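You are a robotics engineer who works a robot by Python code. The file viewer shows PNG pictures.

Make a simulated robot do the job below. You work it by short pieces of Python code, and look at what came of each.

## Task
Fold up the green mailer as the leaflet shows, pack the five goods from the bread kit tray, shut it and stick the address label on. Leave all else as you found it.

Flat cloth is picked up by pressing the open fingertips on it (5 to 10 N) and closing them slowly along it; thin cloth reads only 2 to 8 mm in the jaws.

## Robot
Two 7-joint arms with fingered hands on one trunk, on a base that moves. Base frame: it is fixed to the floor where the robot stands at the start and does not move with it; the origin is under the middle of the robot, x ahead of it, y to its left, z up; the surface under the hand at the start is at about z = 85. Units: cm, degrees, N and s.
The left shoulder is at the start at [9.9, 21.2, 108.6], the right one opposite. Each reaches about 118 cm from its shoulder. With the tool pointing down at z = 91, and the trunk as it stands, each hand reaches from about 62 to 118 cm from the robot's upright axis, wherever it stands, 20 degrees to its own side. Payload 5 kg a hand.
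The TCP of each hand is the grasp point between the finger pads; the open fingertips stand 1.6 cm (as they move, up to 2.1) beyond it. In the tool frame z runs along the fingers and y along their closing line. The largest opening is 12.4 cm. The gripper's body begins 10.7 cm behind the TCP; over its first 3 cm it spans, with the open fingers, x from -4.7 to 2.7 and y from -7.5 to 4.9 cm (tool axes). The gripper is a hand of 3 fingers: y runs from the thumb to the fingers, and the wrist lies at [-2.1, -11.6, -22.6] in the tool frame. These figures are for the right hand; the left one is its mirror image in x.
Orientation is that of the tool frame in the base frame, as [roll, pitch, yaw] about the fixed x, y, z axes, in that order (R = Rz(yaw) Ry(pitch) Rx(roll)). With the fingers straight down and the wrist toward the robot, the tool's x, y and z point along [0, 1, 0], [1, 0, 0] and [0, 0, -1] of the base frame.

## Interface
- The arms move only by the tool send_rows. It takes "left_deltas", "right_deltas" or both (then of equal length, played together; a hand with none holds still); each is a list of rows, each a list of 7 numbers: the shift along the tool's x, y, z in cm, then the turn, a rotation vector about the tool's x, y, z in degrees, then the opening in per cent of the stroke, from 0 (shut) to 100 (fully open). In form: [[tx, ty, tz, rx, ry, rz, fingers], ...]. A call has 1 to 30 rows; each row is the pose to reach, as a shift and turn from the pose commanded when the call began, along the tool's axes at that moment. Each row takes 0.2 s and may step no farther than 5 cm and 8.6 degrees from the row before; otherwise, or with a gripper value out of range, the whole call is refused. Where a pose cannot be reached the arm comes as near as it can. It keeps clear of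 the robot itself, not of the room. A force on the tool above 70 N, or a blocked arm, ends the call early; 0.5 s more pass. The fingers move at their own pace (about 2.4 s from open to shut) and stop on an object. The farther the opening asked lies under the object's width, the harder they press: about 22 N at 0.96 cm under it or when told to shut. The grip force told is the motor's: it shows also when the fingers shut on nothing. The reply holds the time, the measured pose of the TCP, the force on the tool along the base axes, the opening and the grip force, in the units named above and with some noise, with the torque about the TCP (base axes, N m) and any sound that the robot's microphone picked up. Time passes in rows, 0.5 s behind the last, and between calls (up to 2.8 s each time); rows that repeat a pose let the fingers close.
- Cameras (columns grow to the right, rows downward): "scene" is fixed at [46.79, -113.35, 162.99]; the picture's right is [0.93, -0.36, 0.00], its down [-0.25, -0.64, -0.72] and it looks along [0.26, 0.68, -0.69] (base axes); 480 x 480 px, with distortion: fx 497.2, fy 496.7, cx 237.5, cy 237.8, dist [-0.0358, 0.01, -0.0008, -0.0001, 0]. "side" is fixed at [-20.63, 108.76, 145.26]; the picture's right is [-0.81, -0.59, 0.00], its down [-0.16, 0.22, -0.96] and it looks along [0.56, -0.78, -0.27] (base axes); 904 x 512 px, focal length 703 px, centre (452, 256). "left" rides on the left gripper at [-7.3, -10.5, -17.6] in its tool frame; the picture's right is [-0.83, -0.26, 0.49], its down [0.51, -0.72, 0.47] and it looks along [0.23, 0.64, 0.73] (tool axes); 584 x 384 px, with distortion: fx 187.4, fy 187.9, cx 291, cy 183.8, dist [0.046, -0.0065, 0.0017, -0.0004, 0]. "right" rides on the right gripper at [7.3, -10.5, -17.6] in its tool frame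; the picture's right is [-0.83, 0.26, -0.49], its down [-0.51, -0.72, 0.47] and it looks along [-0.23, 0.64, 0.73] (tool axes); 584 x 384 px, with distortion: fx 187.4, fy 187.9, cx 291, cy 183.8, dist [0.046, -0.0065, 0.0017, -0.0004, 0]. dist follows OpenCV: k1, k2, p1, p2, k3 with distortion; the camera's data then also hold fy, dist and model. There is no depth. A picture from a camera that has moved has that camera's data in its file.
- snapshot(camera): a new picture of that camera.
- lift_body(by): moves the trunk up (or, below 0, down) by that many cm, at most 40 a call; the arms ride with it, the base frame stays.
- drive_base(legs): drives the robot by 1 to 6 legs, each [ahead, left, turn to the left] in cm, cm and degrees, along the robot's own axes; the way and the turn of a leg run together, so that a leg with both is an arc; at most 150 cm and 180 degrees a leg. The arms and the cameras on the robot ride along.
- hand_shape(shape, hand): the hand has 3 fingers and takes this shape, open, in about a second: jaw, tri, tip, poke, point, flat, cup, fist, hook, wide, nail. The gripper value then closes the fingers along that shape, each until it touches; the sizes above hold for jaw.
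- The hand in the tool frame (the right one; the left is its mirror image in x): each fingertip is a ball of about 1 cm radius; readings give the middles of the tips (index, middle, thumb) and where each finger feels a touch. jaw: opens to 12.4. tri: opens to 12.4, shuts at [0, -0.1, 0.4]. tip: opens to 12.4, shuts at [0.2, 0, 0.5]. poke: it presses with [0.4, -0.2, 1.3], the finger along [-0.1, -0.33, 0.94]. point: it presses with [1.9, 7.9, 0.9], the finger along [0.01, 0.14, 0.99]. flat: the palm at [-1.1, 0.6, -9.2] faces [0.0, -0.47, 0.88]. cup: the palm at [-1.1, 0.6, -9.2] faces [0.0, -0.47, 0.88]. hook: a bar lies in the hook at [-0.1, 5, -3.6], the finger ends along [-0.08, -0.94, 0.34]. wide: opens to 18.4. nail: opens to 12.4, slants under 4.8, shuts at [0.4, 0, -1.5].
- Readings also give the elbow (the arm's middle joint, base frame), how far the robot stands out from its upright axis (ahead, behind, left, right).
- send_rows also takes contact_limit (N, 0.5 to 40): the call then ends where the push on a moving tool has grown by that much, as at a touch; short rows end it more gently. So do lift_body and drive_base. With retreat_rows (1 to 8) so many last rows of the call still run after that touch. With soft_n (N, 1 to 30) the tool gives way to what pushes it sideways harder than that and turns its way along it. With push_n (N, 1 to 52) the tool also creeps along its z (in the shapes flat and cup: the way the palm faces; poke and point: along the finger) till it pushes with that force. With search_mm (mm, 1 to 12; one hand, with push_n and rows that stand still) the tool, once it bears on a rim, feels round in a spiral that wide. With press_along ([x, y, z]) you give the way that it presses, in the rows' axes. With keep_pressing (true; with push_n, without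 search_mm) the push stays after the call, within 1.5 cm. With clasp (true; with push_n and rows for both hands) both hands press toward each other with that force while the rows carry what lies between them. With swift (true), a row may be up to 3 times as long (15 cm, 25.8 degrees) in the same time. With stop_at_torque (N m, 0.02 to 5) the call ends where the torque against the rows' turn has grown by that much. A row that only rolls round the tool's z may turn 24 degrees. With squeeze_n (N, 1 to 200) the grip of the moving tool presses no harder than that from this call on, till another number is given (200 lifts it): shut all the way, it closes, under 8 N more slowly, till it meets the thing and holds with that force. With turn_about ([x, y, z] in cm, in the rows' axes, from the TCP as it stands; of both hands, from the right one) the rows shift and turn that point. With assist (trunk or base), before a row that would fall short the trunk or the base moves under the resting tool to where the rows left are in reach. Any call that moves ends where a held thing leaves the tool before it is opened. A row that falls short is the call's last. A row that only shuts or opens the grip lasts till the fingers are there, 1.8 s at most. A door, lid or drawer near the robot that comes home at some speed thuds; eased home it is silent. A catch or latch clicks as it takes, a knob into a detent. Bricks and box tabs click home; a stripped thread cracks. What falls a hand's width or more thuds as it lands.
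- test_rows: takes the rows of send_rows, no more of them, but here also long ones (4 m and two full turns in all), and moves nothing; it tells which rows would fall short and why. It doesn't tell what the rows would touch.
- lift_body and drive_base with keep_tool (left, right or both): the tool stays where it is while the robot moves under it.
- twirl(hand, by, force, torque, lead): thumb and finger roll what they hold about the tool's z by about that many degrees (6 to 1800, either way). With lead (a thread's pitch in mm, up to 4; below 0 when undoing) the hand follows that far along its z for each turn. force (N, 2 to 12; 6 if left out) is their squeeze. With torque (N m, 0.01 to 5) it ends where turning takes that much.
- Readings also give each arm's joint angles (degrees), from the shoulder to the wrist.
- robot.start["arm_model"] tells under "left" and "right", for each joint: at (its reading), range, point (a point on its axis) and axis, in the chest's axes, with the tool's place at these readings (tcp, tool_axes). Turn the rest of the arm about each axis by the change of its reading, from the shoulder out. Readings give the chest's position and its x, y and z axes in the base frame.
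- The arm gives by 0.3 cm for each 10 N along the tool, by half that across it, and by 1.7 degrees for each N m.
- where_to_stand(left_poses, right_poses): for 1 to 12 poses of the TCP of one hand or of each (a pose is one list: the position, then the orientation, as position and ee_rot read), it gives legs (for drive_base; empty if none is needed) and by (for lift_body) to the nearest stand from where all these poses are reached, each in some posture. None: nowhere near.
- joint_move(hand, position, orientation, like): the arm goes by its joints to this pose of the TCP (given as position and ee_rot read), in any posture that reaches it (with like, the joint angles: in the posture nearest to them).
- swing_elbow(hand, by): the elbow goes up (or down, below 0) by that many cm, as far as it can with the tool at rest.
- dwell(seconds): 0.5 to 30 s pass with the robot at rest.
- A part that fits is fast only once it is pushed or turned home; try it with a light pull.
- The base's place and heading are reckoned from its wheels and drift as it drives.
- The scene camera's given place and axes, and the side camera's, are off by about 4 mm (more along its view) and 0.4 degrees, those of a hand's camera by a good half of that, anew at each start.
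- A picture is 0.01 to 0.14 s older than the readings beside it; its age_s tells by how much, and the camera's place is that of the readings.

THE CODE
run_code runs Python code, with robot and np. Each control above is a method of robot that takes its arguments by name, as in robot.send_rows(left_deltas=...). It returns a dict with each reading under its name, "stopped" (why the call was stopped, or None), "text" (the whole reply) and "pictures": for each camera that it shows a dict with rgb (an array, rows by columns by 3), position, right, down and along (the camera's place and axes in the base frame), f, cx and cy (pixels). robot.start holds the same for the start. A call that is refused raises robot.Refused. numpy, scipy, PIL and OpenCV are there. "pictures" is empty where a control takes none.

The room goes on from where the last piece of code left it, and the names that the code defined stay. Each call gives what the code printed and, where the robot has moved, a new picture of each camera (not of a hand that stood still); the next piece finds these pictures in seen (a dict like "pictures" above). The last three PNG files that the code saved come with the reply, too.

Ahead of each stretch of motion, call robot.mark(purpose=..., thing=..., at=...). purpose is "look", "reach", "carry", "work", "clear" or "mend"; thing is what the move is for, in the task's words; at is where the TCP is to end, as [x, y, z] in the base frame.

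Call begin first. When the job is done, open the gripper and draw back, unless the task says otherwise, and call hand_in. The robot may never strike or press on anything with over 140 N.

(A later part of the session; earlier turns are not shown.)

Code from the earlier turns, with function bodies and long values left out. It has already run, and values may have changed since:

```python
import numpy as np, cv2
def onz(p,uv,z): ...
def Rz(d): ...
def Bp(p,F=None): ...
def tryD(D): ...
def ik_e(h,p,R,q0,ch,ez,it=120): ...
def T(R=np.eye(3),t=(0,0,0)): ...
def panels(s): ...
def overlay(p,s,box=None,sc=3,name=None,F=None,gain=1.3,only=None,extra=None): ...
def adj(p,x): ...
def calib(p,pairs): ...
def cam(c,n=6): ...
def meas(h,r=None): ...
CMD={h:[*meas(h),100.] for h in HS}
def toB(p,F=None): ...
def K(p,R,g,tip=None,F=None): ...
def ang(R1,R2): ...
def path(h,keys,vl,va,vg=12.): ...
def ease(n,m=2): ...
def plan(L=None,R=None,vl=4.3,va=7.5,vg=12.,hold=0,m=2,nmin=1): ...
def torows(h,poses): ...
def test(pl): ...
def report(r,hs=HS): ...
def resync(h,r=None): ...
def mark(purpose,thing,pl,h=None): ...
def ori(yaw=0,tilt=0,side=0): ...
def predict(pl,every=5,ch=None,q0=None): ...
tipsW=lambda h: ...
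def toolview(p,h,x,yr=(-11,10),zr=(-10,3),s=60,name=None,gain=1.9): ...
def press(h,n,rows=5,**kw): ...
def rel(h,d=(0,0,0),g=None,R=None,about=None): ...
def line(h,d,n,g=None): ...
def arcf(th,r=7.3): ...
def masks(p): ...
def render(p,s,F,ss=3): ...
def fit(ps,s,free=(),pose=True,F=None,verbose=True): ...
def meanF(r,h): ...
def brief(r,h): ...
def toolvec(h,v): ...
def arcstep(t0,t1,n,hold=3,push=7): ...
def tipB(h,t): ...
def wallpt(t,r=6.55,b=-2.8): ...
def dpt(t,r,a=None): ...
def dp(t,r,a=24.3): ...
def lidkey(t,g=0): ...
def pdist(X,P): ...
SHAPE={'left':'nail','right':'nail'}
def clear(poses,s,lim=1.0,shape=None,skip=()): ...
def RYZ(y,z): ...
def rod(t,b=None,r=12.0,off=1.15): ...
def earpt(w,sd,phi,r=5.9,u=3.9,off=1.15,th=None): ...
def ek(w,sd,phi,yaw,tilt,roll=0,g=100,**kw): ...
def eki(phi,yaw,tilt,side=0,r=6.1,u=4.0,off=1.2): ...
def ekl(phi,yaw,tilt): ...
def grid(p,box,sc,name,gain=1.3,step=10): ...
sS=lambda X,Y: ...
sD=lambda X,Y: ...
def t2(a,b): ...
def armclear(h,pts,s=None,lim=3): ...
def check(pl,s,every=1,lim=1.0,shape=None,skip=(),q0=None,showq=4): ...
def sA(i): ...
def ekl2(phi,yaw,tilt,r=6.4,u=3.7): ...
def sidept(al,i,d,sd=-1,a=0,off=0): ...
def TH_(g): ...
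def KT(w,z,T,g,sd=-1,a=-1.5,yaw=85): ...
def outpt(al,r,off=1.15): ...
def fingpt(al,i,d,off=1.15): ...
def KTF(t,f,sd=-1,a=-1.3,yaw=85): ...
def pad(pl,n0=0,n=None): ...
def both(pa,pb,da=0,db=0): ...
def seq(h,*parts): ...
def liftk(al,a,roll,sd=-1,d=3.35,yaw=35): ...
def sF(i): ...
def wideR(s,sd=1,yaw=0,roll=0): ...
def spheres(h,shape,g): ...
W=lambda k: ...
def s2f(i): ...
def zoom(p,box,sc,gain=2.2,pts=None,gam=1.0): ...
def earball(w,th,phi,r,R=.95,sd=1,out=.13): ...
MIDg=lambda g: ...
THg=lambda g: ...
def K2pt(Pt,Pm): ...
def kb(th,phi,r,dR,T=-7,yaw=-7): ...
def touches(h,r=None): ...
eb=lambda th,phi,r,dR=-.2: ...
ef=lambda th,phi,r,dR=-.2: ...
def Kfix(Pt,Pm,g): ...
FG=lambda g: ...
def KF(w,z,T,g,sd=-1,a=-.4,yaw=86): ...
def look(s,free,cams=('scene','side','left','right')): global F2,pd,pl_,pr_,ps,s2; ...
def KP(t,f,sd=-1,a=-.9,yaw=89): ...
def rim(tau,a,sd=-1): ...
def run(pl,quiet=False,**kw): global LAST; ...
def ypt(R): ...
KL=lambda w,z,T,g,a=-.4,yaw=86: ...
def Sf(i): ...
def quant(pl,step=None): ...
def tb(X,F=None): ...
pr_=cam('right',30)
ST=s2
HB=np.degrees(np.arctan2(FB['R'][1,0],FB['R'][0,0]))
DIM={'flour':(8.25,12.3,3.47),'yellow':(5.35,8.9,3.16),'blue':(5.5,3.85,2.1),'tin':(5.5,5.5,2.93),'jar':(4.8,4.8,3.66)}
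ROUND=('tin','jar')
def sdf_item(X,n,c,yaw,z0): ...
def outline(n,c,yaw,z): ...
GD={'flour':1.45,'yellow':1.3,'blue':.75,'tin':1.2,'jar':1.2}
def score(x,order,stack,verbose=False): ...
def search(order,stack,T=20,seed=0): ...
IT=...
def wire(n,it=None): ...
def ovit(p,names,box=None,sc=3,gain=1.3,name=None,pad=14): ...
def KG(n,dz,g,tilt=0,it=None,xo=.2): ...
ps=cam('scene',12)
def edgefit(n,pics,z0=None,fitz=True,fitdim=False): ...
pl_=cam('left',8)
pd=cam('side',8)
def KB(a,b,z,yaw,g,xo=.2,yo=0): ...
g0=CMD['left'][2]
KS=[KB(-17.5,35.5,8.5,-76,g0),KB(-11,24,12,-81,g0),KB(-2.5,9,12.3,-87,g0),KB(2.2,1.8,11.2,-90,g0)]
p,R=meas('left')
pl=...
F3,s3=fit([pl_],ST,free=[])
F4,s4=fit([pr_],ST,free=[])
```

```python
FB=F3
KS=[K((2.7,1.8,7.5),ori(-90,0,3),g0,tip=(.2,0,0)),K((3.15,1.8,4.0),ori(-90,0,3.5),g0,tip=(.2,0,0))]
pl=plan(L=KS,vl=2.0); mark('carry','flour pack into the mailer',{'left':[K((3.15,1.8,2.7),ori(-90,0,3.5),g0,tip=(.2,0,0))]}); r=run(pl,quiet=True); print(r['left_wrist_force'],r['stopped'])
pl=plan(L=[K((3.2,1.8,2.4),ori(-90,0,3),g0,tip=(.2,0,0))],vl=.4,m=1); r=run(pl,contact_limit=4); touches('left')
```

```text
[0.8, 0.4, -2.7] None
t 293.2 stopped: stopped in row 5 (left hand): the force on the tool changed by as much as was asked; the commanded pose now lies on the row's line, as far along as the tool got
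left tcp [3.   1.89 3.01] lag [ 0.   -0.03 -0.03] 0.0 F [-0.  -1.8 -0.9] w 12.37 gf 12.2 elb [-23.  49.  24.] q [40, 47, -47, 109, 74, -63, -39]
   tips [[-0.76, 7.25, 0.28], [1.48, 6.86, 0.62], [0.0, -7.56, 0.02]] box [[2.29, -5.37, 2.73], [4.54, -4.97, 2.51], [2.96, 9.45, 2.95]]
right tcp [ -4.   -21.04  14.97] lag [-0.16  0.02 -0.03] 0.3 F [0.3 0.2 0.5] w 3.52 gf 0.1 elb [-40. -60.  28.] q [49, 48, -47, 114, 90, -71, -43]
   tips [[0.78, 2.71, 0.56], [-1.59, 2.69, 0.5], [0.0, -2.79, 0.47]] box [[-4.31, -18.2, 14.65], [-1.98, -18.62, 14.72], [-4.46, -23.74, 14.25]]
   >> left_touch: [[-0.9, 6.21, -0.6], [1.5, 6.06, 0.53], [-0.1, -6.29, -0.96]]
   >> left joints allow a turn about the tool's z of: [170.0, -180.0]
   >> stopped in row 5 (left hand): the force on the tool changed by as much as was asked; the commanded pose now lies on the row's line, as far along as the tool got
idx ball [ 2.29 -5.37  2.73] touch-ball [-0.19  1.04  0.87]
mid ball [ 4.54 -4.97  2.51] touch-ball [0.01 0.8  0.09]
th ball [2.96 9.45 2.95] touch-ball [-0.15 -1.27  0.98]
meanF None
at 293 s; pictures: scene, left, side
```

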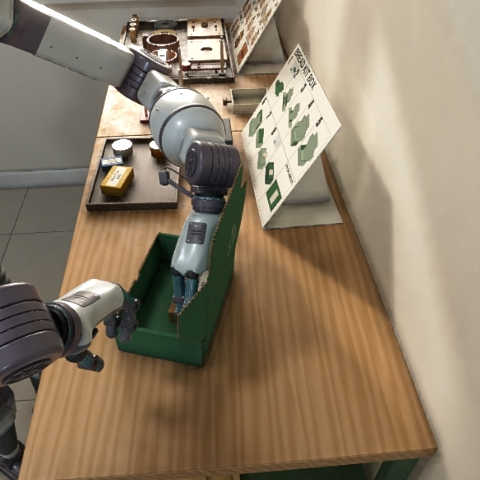

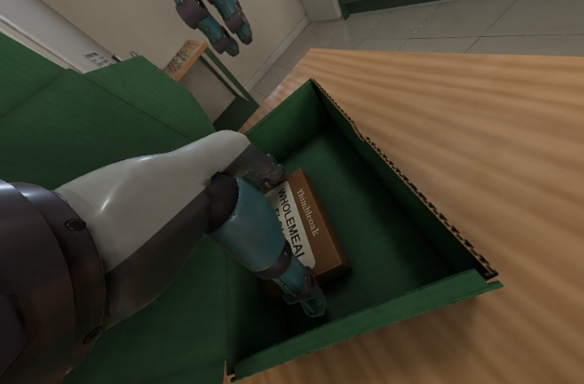

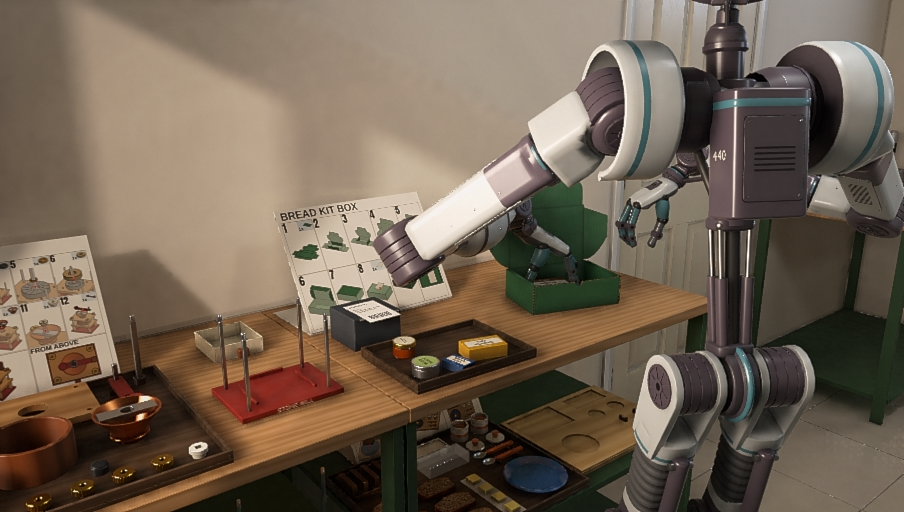

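```python
p,R,g=CMD['left']
mark('clear','flour pack',{'left':[(p,R,g)]})
r=run({'left':[(p+[0,0,-.2],R,g),(p+[0,0,-.2],R,76.)]},quiet=True); print(r['left_width'],r['left_fingertips'],r.get('left_touch'),r['left_wrist_force'])
IT['flour']=[Bp((3.2,1.85,0))[:2],85.3,HB-90]; DIM['flour']=(8.3,12.3,3.3)
for n in ('yellow','blue','tin','jar'):
    if IT[n][1]==85.4: IT[n][1]=85.6; DIM[n]=(DIM[n][0],DIM[n][1],DIM[n][2]-.2)
TC=np.array([(45.6,-13.3),(66.6,-20),(75.7,8.1),(55.1,14.5)])+[.07,.2]
def handclear(k,h='left',skip=(),lim=1.0,shape=None):
    nn,X,rr=spheres(h,(shape or SHAPE)[h],k[2]); Xw=k[0]+X@k[1].T; out=[]
    for n in IT:
        if n in skip: continue
        d=sdf_item(Xw,n,IT[n][0],IT[n][2],IT[n][1])-rr
        if d.min()<lim: out.append(f'{nn[d.argmin()]}/{n}:{d.min():.1f}')
    for i in range(4):
        a,b=TC[i],TC[(i+1)%4]; t=(b-a)/np.linalg.norm(b-a); nrm=np.array([-t[1],t[0]]); u=(Xw[:,:2]-a)@t; v=(Xw[:,:2]-a)@nrm
        d=np.linalg.norm(np.c_[np.maximum(0,np.maximum(-u,u-np.linalg.norm(b-a))),np.maximum(0,np.abs(v-.3)-.3),np.maximum(0,Xw[:,2]-87.2)],axis=1)-rr
        if d.min()<lim: out.append(f'{nn[d.argmin()]}/rim{i}:{d.min():.1f}')
    return ' '.join(out)
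GD['yellow']=1.2
for xo in (.2,0,-.3,-.6):
    for g in (54,57): print(xo,g,handclear(KG('yellow',0,g,xo=xo),lim=1.5))
```

```text
14.09 [[-0.89, 8.28, -0.36], [1.56, 7.87, 0.09], [-0.02, -8.11, -0.21]] None [1.2, 0.7, -0.1]
0.2 54 thtip/yellow:0.5 thtip/blue:0.5 midtip/rim0:1.5
0.2 57 thtip/yellow:0.8 thtip/blue:0.3 midtip/rim0:1.2
0 54 th1/yellow:0.5 thtip/blue:0.7 midtip/rim0:1.4
0 57 thtip/yellow:0.8 thtip/blue:0.5 midtip/rim0:1.2
-0.3 54 thtip/yellow:0.5 thtip/blue:0.9 midtip/rim0:1.3
-0.3 57 thtip/yellow:0.8 thtip/blue:0.7 midtip/rim0:1.1
-0.6 54 th1/yellow:0.5 thtip/blue:1.1 midtip/rim0:1.3
-0.6 57 thtip/yellow:0.8 thtip/blue:1.0 midtip/rim0:1.0
at 295 s; pictures: scene, left, side
```

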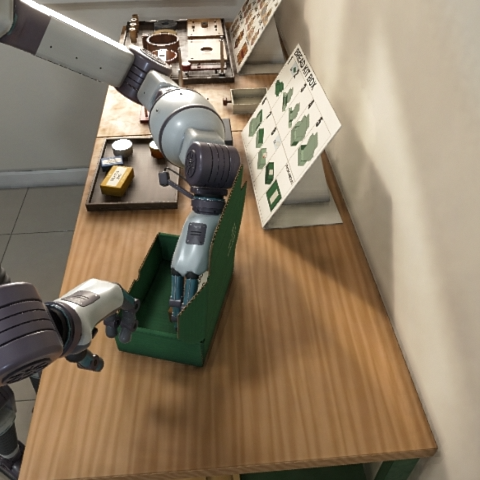

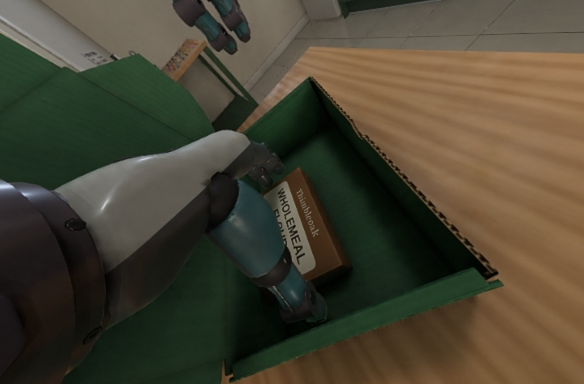

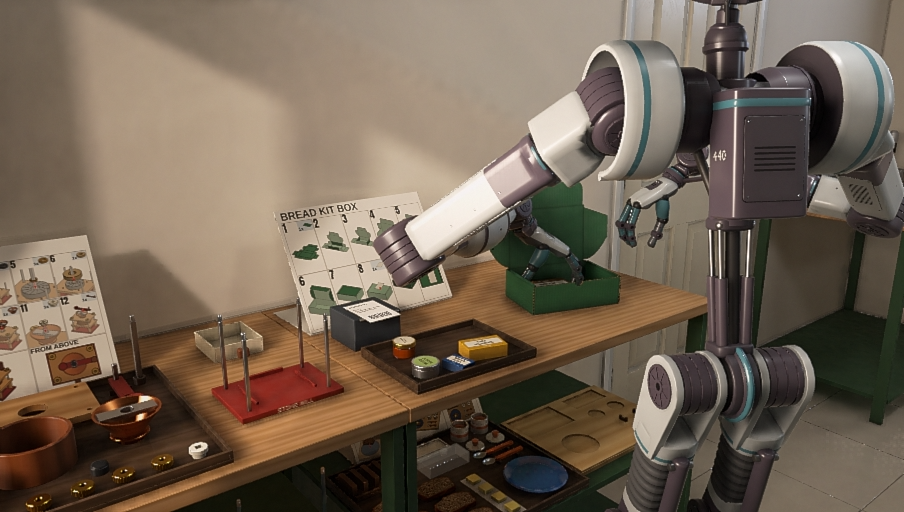

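```python
XO={'yellow':-.15}
def gset(pl,h,i,g):
    pl[h]=[(p,R,(g if j>=i else CMD[h][2])) for j,(p,R,_) in enumerate(pl[h])]; return pl
KS=[K((2.8,1.8,7),ori(-90,0,2),76),K((1.0,3.5,11.3),ori(-90,0,0),76),K((-12,19,12.5),ori(-89,0),56),KG('yellow',6,56,xo=XO['yellow']),KG('yellow',2.5,56,xo=XO['yellow']),KG('yellow',0,56,xo=XO['yellow'])]
pl=plan(L=KS,vl=3.8,va=7,vg=100,m=3); pl=gset(pl,'left',4,56.)
q=check(pl,ST,1,.8,showq=4,skip=('goods','tray')); print([handclear(k,lim=.6) for k in pl['left']]); test(pl)
```

```text
0  l[3.  1.9 3.7] g76 l.arm0/lid:1.2 l.arm0/tuck:0.8 l.arm0/dl:1.4 q[40, 48, -46, 109, 74, -63, -38] elb[-23.  49.  24.] | l.wrist/tuck:0.7 l.th1/tl:0.7 l.th1/il:0.5
1  l[2.9 1.8 5.5] g76 l.arm0/lid:2.2 l.arm0/tuck:1.0 l.arm0/dl:2.6 | l.th1/tl:0.6 l.th1/il:0.6
2  l[2.6 1.9 8.2] g76 l.arm0/tuck:1.7 | l.thtip/tl:0.8 l.thtip/il:0.8
3  l[ 1.2  3.3 11.2] g76  | 
4  l[-1.2  5.9 11.8] g56  q[41, 55, -42, 119, 82, -68, -33] elb[-24.  53.  29.] | 
5  l[-3.4  8.7 12.1] g56  | 
6  l[-5.7 11.5 12.3] g56  | 
7  l[-8.  14.3 12.4] g56  | 
8  l[-10.3  17.1  12.5] g56  q[24, 79, -35, 131, 92, -52, -40] elb[-34.  64.  42.] | 
9  l[-12.7  19.8  12.5] g56  | 
10  l[-15.2  22.3  12.4] g56  | 
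11  l[-17.8  24.9  12.1] g56  | 
12  l[-20.4  27.4  11.8] g56  q[16, 107, -49, 137, 117, -25, -71] elb[-39.  65.  64.] | 
13  l[-22.9  29.8  11.3] g56  | 
14  l[-25.5  32.2  10.4] g56  | 
15  l[-27.2  33.8   8.2] g56  | 
16  l[-27.2  33.8   5.5] g56  q[25, 108, -74, 134, 130, -19, -98] elb[-42.  66.  64.] | 
17  l[-27.2  33.8   3.7] g56  | 
18  l[-27.2  33.8   2.8] g56  q[24, 105, -74, 132, 128, -18, -98] elb[-41.  66.  61.] | 
['', '', '', '', '', '', '', '', '', '', '', '', '', '', '', '', '', '', '']
n 19 test: every row is in reach
left fingertips at the last pose, as now bent (base frame): [[49.7, -13.0, 88.1], [51.9, -14.0, 87.7], [59.2, 0.4, 88.0]]
at 295 s; pictures: scene, side
```

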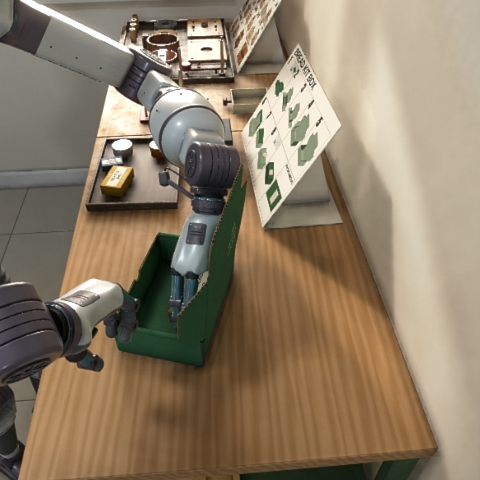

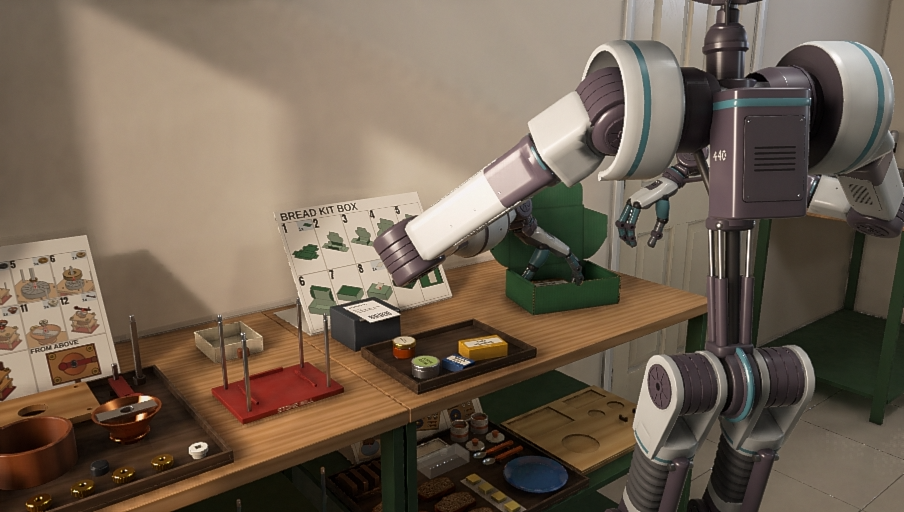

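```python
mark('reach','oat flakes box',pl); r=run(pl,quiet=True); print(r['left_wrist_force'],r['left_width'],r['stopped'],r.get('left_touch'))
if np.linalg.norm(r['left_wrist_force'])<3.5 and not r['stopped']:
    r=run({'left':[(*CMD['left'][:2],38.)]},squeeze_n=10); touches('left')
pl_=cam('left',8); ovit(pl_,['yellow','blue'],name='a.png',gain=1.5)
```

```text
[0.3, 0.6, 0.4] 10.03 None [None, [1.57, 4.84, 0.46], [-0.04, -4.2, 0.49]]
t 300.5 stopped: None
left tcp [-26.92  33.8    2.76] lag [ 0.29 -0.01 -0.02] 0.5 F [ 0.1 -0.4  0.4] w 8.6 gf 9.9 elb [-41.  66.  61.] q [25, 105, -74, 132, 126, -19, -95]
   tips [[-0.84, 4.85, 0.53], [1.64, 4.67, 0.53], [-0.06, -5.77, 0.46]] box [[-27.65, 28.94, 2.21], [-25.18, 29.17, 2.22], [-27.11, 39.57, 2.32]]
right tcp [ -4.01 -21.04  15.  ] lag [-0.17  0.03  0.  ] 0.3 F [-1.  -0.5 -0.1] w 3.52 gf 0.0 elb [-40. -60.  28.] q [49, 48, -47, 114, 90, -71, -43]
   tips [[0.78, 2.71, 0.56], [-1.59, 2.69, 0.5], [0.0, -2.79, 0.47]] box [[-4.32, -18.19, 14.68], [-1.99, -18.62, 14.75], [-4.46, -23.73, 14.28]]
   >> left_mean force: [-0.13, -0.23, -0.04]
   >> left_touch: [[-0.91, 4.04, 0.44], [1.58, 3.95, 0.51], [0.05, -5.0, 0.44]]
   >> right_mean force: [0.05, -0.13, -0.22]
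   >> left joints allow a turn about the tool's z of: [160.0, -60.0]
idx ball [-27.65  28.94   2.21] touch-ball [-0.09  0.81  0.09]
mid ball [-25.18  29.17   2.22] touch-ball [-0.08  0.72  0.02]
th ball [-27.11  39.57   2.32] touch-ball [ 0.13 -0.77  0.02]
meanF [ 0.02 -0.26 -0.04]
a.png (248, 164, 425, 345) 5
at 300 s; pictures: scene, left, side, a.png
```

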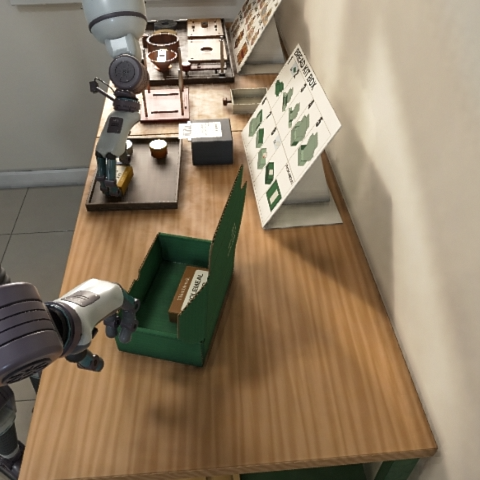

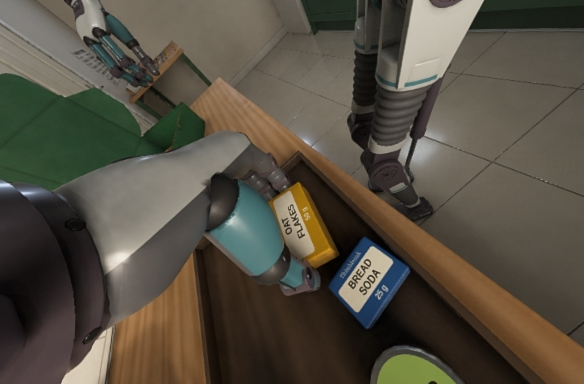

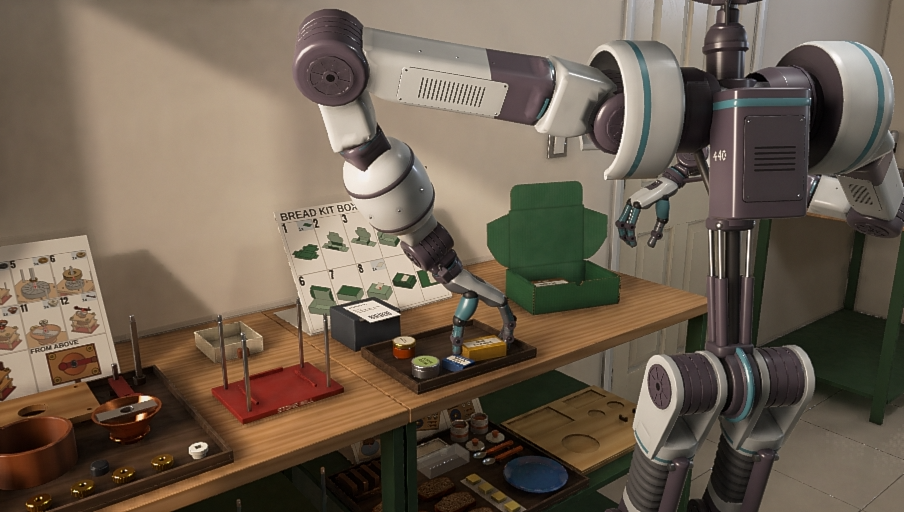

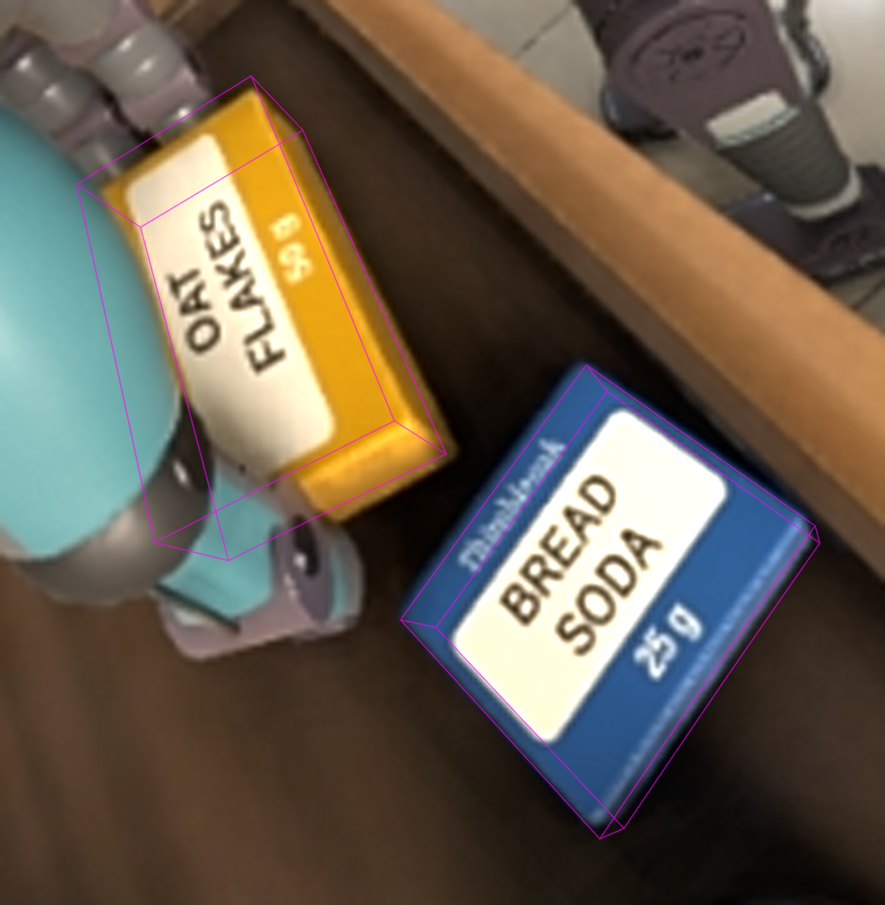

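```python
def refine(n,pics,**kw):
    x=edgefit(n,pics,**kw); IT[n]=[IT[n][0]+x[:2],IT[n][1]+(x[3] if kw.get('fitz',True) else 0),IT[n][2]+x[2]*5]; return x
def inhand(n,h='left'):
    p,R=meas(h); c,z0,y=IT[n]; o=R.T@(np.r_[c,z0]-p); yy=np.degrees(np.arctan2(R[1,1],R[0,1])); print('in hand',o.round(2),'dyaw',round(y-yy,1)); return o,(0 if n in ROUND else y-yy)
DIM['yellow']=(5.4,8.75,2.96)
refine('yellow',[pl_],fitz=False); OH,DY=inhand('yellow')
ps=cam('scene',12); pr_=cam('right',12); pd=cam('side',12)
refine('flour',[ps,pr_],fitz=False); print(toB(np.r_[IT['flour'][0],85]),IT['flour'][2]-HB)
ovit(pl_,['yellow'],name='a.png',gain=1.5); ovit(ps,['flour'],name='b.png',gain=2); ovit(pr_,['flour'],name='c.png',gain=2)
```

```text
yellow [-0.34  0.58  0.6  -0.   -0.   -0.  ] -1.16
in hand [-1.04 -0.32  2.16] dyaw 3.4
flour [-0.15 -0.21  0.06 -0.   -0.   -0.  ] -1.98
[3.19131037 1.59453203 0.        ] -89.71453920080556
a.png (251, 164, 358, 290) 7
b.png (152, 251, 239, 343) 10
c.png (261, 130, 327, 214) 11
at 300 s; pictures: a.png, b.png, c.png
```

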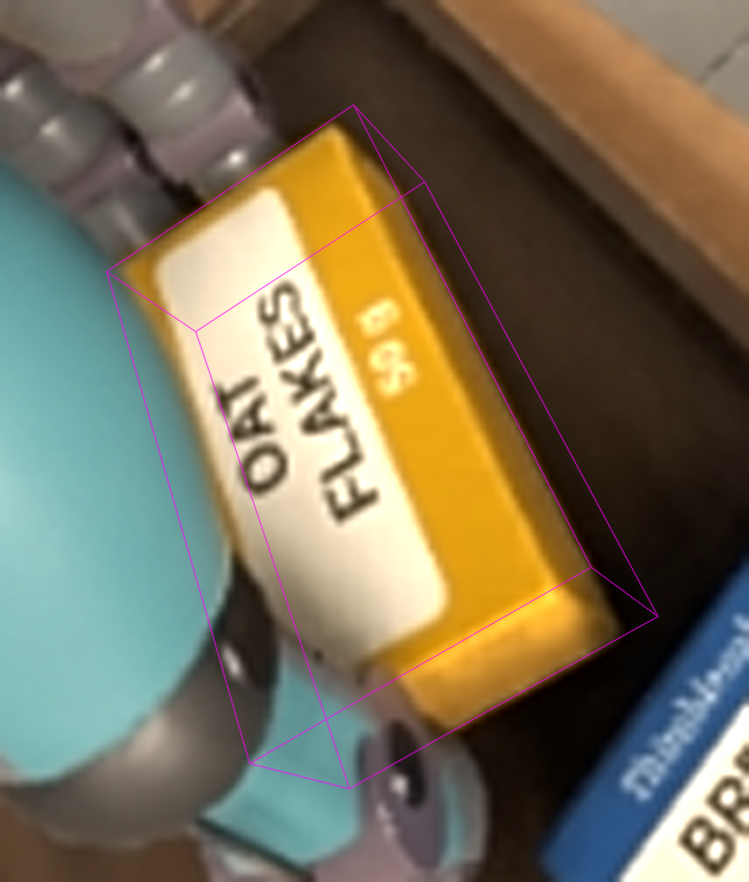

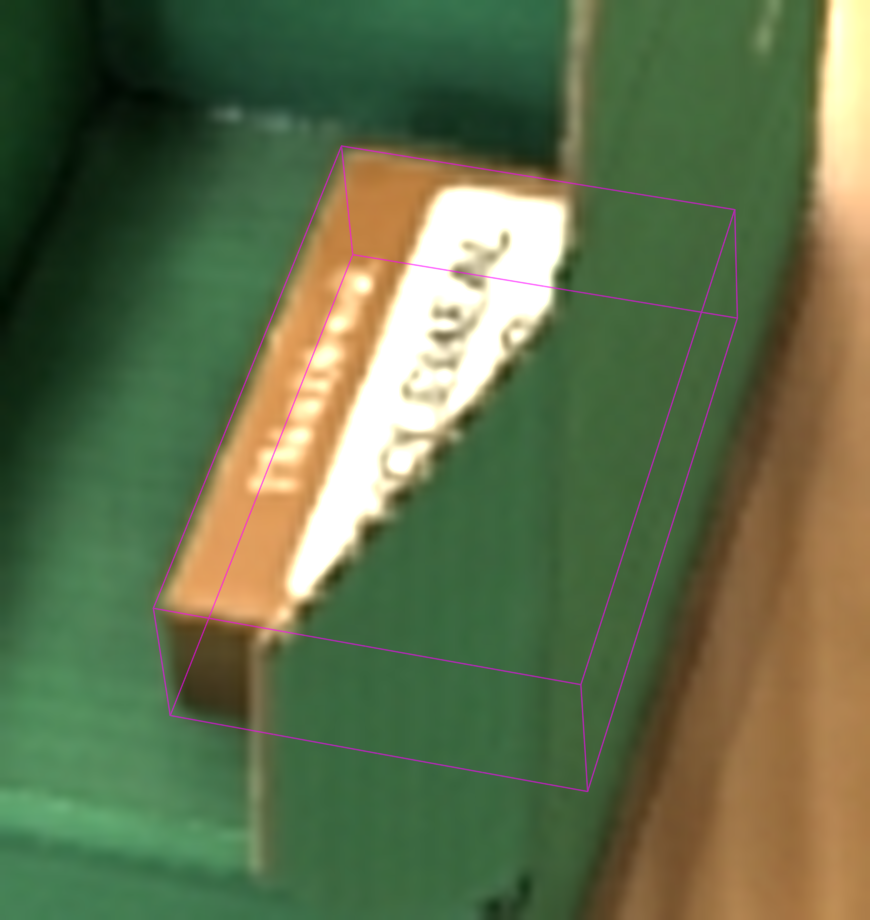

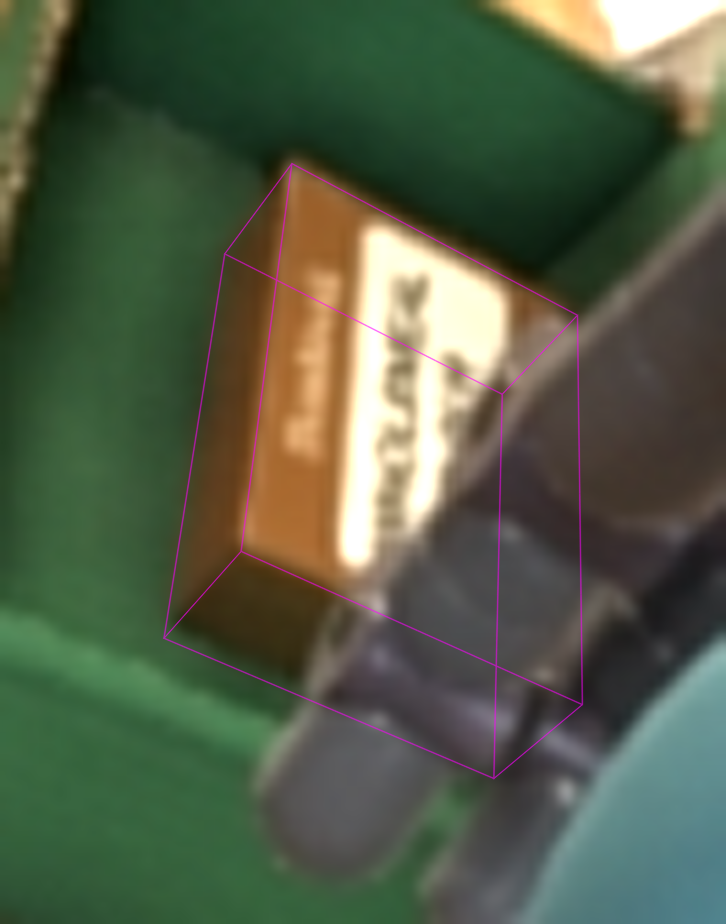

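```python
def px(box,sc,uv): return np.array(box[:2])+(np.array(uv,float)+.5)/sc-.5
C=np.array([onz(pl_,px((251,164),7,uv),88.56)[0] for uv in ((335,122),(562,594),(120,268))]); print(C.round(2),np.linalg.norm(C[0]-C[1]),np.linalg.norm(C[0]-C[2]))
d=(C[0]-C[1])[:2]; d/=np.linalg.norm(d); e=np.array([-d[1],d[0]])
IT['yellow']=[(C[0]+C[1])[:2]/2+e*5.35/2,85.6,np.degrees(np.arctan2(d[1],d[0]))]; print(IT['yellow'])
OH,DY=inhand('yellow'); ovit(pl_,['yellow'],name='a.png',gain=1.5)
```

```text
[[ 50.26  -8.48  88.56]
 [ 54.54  -0.83  88.56]
 [ 54.38 -10.73  88.56]] 8.76413458550655 4.69754927184122
[array([54.73330211, -5.96516126]), 85.6, np.float64(-119.27493338302438)]
in hand [-0.61 -0.43  2.16] dyaw 2.9
a.png (249, 166, 355, 292) 7
at 300 s; pictures: a.png
```

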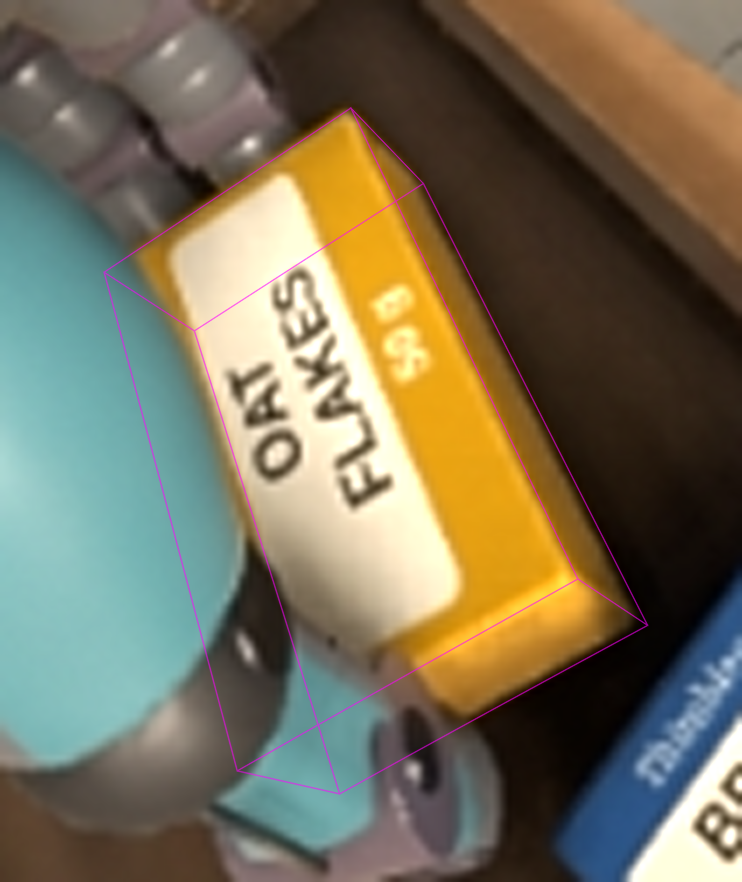

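```python
g0=CMD['left'][2]
def KI(a,b,z,yaw,g,side=0,h='left'): return K((a,b,z),ori(yaw-DY,0,side),g,tip=(OH[0],OH[1],0))
p,R,_=CMD['left']
KS=[(p+[0,0,3.5],R,g0),KI(-24.5,30.5,9.5,-87,g0),KI(-15,16,12,-89,g0),KI(-5.6,2.2,11.6,-90,g0),KI(-4.15,.2,8.2,-90,g0),KI(-4.15,.2,4.3,-90,g0)]
pl=plan(L=KS,vl=3.5,va=7,m=3)
q=check(pl,ST,2,.8,showq=40,skip=('goods','tray'))
kf=KI(-4.15,.2,2.3,-90,53); print(handclear(kf,skip=('yellow',),lim=1.5)); check({'left':[kf]},ST,1,1.5)
for k in pl['left'][-9:]: print(toB(k[0]+k[1]@OH).round(2))
```

```text
0  l[-27.2  33.8   3.7] g38  q[26, 106, -75, 133, 127, -19, -97] elb[-42.  66.  62.] | 
2  l[-26.6  33.1   7.7] g38  | 
4  l[-22.5  28.1  10.1] g38  | 
6  l[-18.7  22.4  11.4] g38  | 
8  l[-15.   16.5  12. ] g38  | 
10  l[-11.2  10.7  12. ] g38  | 
12  l[-7.2  4.9 11.8] g38  | 
14  l[-3.8  0.   9.5] g38  | 
16  l[-3.6 -0.3  5.2] g38  | 
17  l[-3.6 -0.3  4.3] g38  q[36, 46, -44, 116, 72, -68, -35] elb[-25.  48.  22.] | 
midtip/flour:1.1
0  l[-3.6 -0.3  2.3] g53  q[38, 47, -49, 115, 72, -64, -35] elb[-24.  49.  23.] | l.idxtip/base:0.6 l.idxtip/table:0.9
[-13.69  14.04   9.83]
[-11.74  11.14   9.81]
[-9.79  8.26  9.75]
[-7.82  5.38  9.65]
[-5.83  2.52  9.47]
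[-4.36  0.48  7.32]
[-4.15  0.2   4.76]
[-4.15  0.2   3.01]
[-4.15  0.2   2.14]
at 300 s; pictures: none, as the robot has not moved
```

```python
mark('carry','oat flakes box into the mailer',{'left':[kf]}); r=run(pl,quiet=True); print(r['left_wrist_force'],r['stopped'])
if not r['stopped'] and np.linalg.norm(r['left_wrist_force'])<3:
    r=run(plan(L=[KI(-4.15,.2,1.9,-90,g0)],vl=.5,m=1),contact_limit=3)
pl_=cam('left',8); p,R=meas('left'); IT['yellow']=[(p+R@OH)[:2],85.3,HB-90]; ovit(pl_,['yellow','flour'],name='a.png',gain=2)
```

```text
[-0.7, -0.8, -0.9] None
t 306.6 stopped: stopped in row 6 (left hand): the force on the tool changed by as much as was asked; the commanded pose now lies on the row's line, as far along as the tool got
left tcp [-3.78 -0.36  2.1 ] lag [0. 0. 0.] 0.0 F [-0.1 -0.3  1.8] w 8.25 gf 9.9 elb [-25.  48.  22.] q [36, 46, -47, 115, 71, -66, -36]
   tips [[-0.83, 4.7, 0.51], [1.53, 4.68, 0.43], [-0.04, -5.82, 0.32]] box [[-4.86, -5.01, 1.6], [-2.5, -5.12, 1.68], [-3.5, 5.45, 1.77]]
right tcp [ -4.02 -21.02  14.99] lag [-0.18  0.05 -0.01] 0.3 F [0.  0.  0.8] w 3.52 gf 0.0 elb [-40. -60.  28.] q [49, 48, -47, 114, 90, -71, -43]
   tips [[0.78, 2.71, 0.56], [-1.59, 2.69, 0.5], [0.0, -2.79, 0.47]] box [[-4.33, -18.18, 14.67], [-2.0, -18.6, 14.74], [-4.47, -23.72, 14.27]]
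   >> left_touch: [[-0.96, 3.98, 0.56], [1.56, 3.85, 0.45], [0.03, -4.92, 0.32]]
   >> left joints allow a turn about the tool's z of: [180.0, -180.0]
   >> stopped in row 6 (left hand): the force on the tool changed by as much as was asked; the commanded pose now lies on the row's line, as far along as the tool got
a.png (190, 167, 354, 379) 4
at 307 s; pictures: scene, left, side, a.png
```

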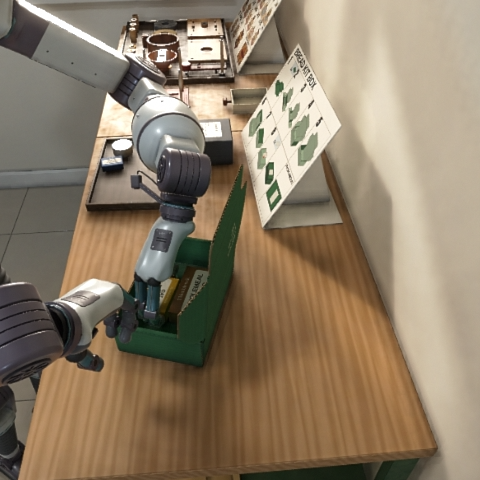

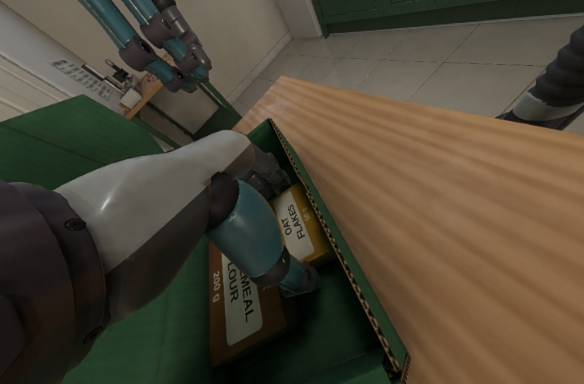

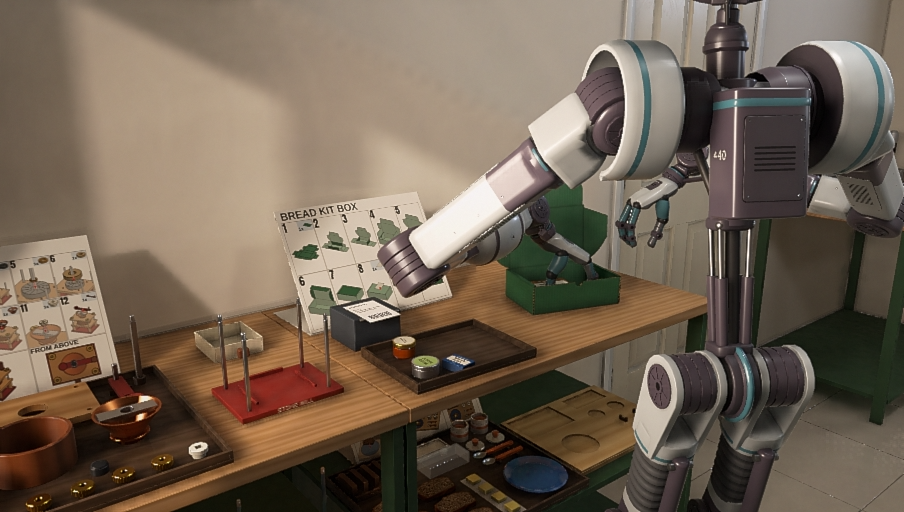

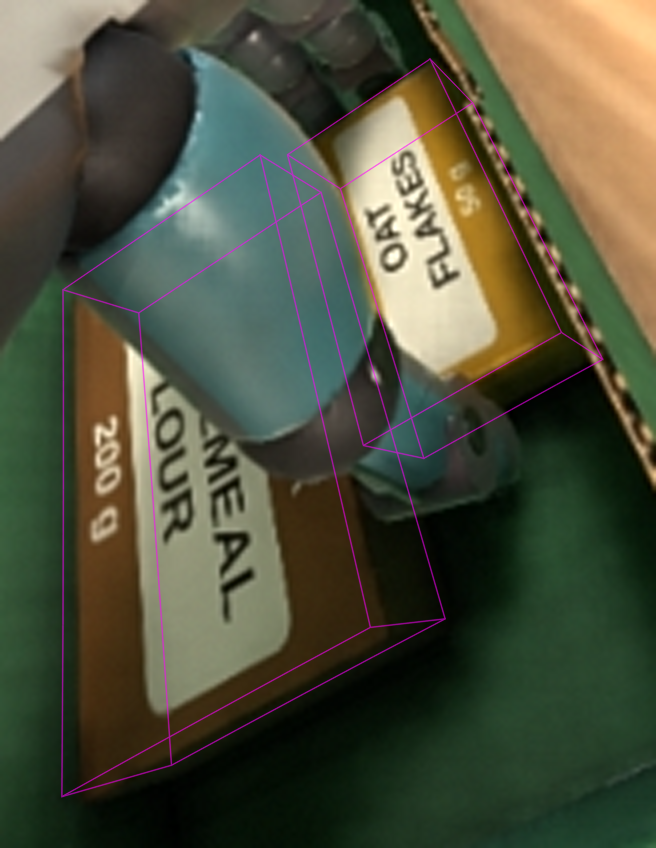

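```python
p,R,g=CMD['left']; mark('clear','oat flakes box',{'left':[(p,R,g)]})
r=run({'left':[(p+[0,0,.1],R,57.)]},quiet=True); print(r['left_width'],r['left_fingertips'],r.get('left_touch'),r['left_wrist_force'])
for n,h in (('flour',3.03),('yellow',2.72),('blue',1.65),('tin',2.48),('jar',3.2)):
    DIM[n]=(DIM[n][0],DIM[n][1],h)
    if n in('blue','tin','jar'): IT[n][1]=85.85
GD.update(jar=1.35,tin=1.0,blue=.42)
for y in (-95,-80,-65,-50):
    IT['jar'][2]=HB+y; print(y,handclear(KG('jar',0,38,xo=.3),lim=1.6))
IT['jar'][2]=HB-72
KS=[(p+[0,0,5],R,57),K((-4.2,2.5,11),ori(-90,0),57),K((-11,24,12.5),ori(-82,0),38),KG('jar',7,38,xo=.3),KG('jar',4,38,xo=.3)]
pl=plan(L=KS,vl=4,va=7,vg=100,m=3); pl=gset(pl,'left',3,38.)
q=check(pl,ST,2,.8,showq=4,skip=('goods','tray')); print([handclear(k,lim=.6) for k in pl['left']]); test(pl)
```

```text
10.26 [[-0.89, 6.19, 0.48], [1.62, 6.18, 0.41], [-0.02, -6.23, 0.25]] None [0.0, -0.7, 0.6]
-95 th1/jar:1.1 thtip/rim2:1.0
-80 th1/jar:1.1 thtip/rim2:0.8
-65 th1/jar:1.1 thtip/rim2:0.9
-50 th1/jar:1.1 midtip/rim1:1.5 thtip/rim2:1.3
0  l[-3.8 -0.4  3.2] g57  q[36, 47, -46, 116, 72, -66, -35] elb[-25.  48.  22.] | 
2  l[-3.8 -0.1  8.1] g57  | 
4  l[-5.1  6.3 11.6] g38  q[35, 57, -39, 125, 78, -67, -28] elb[-27.  55.  28.] | 
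6  l[-7.4 13.9 12.2] g38  | 
8  l[-10.1  21.4  12.5] g38  q[15, 87, -30, 131, 96, -43, -42] elb[-36.  66.  48.] | 
10  l[-12.9  28.9  12.5] g38  | 
12  l[-16.1  36.2  12.2] g38  q[26, 111, -60, 129, 138, -26, -87] elb[-43.  65.  66.] | 
14  l[-19.4  43.4  11.7] g38  | 
16  l[-22.1  49.4  10.1] g38  q[43, 117, -86, 120, 154, -33, -112] elb[-51.  65.  68.] | 
18  l[-22.1  49.4   7.1] g38  q[43, 114, -88, 118, 155, -31, -114] elb[-49.  66.  66.] | 
['thtip/yellow:0.4', '', '', '', '', '', '', '', '', '', '', '', '', '', '', '', '', '', '']
n 19 test: every row is in reach
left fingertips at the last pose, as now bent (base frame): [[65.3, -2.1, 91.9], [67.7, -2.8, 92.0], [69.5, 9.7, 92.2]]
at 308 s; pictures: scene, left, side
```

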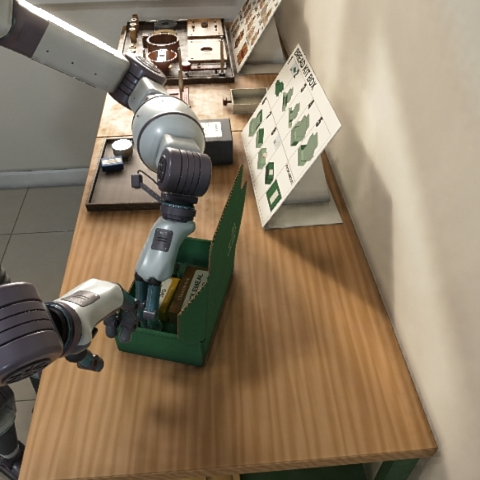

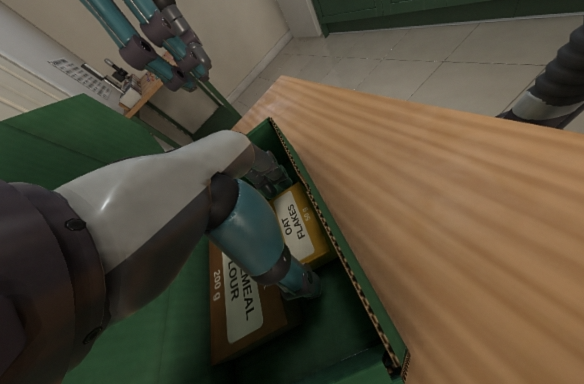

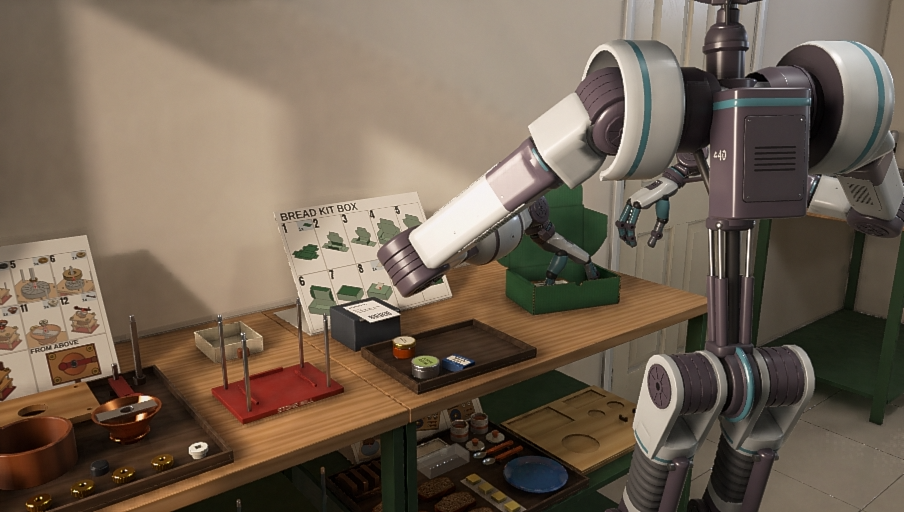

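```python
mark('reach','marmalade jar',{'left':[KG('jar',0,38,xo=.3)]}); r=run(pl,quiet=True); print(r['left_width'],r['left_fingertips'],r['left_wrist_force'],r['stopped'])
pl_=cam('left',8); ovit(pl_,['jar','tin','blue'],name='a.png',gain=1.6)
```

```text
7.03 [[-0.86, 4.38, 0.53], [1.5, 4.53, 0.54], [0.03, -4.58, 0.37]] [-0.4, -0.6, 0.1] None
a.png (271, 129, 429, 271) 6
at 312 s; pictures: scene, left, side, a.png
```

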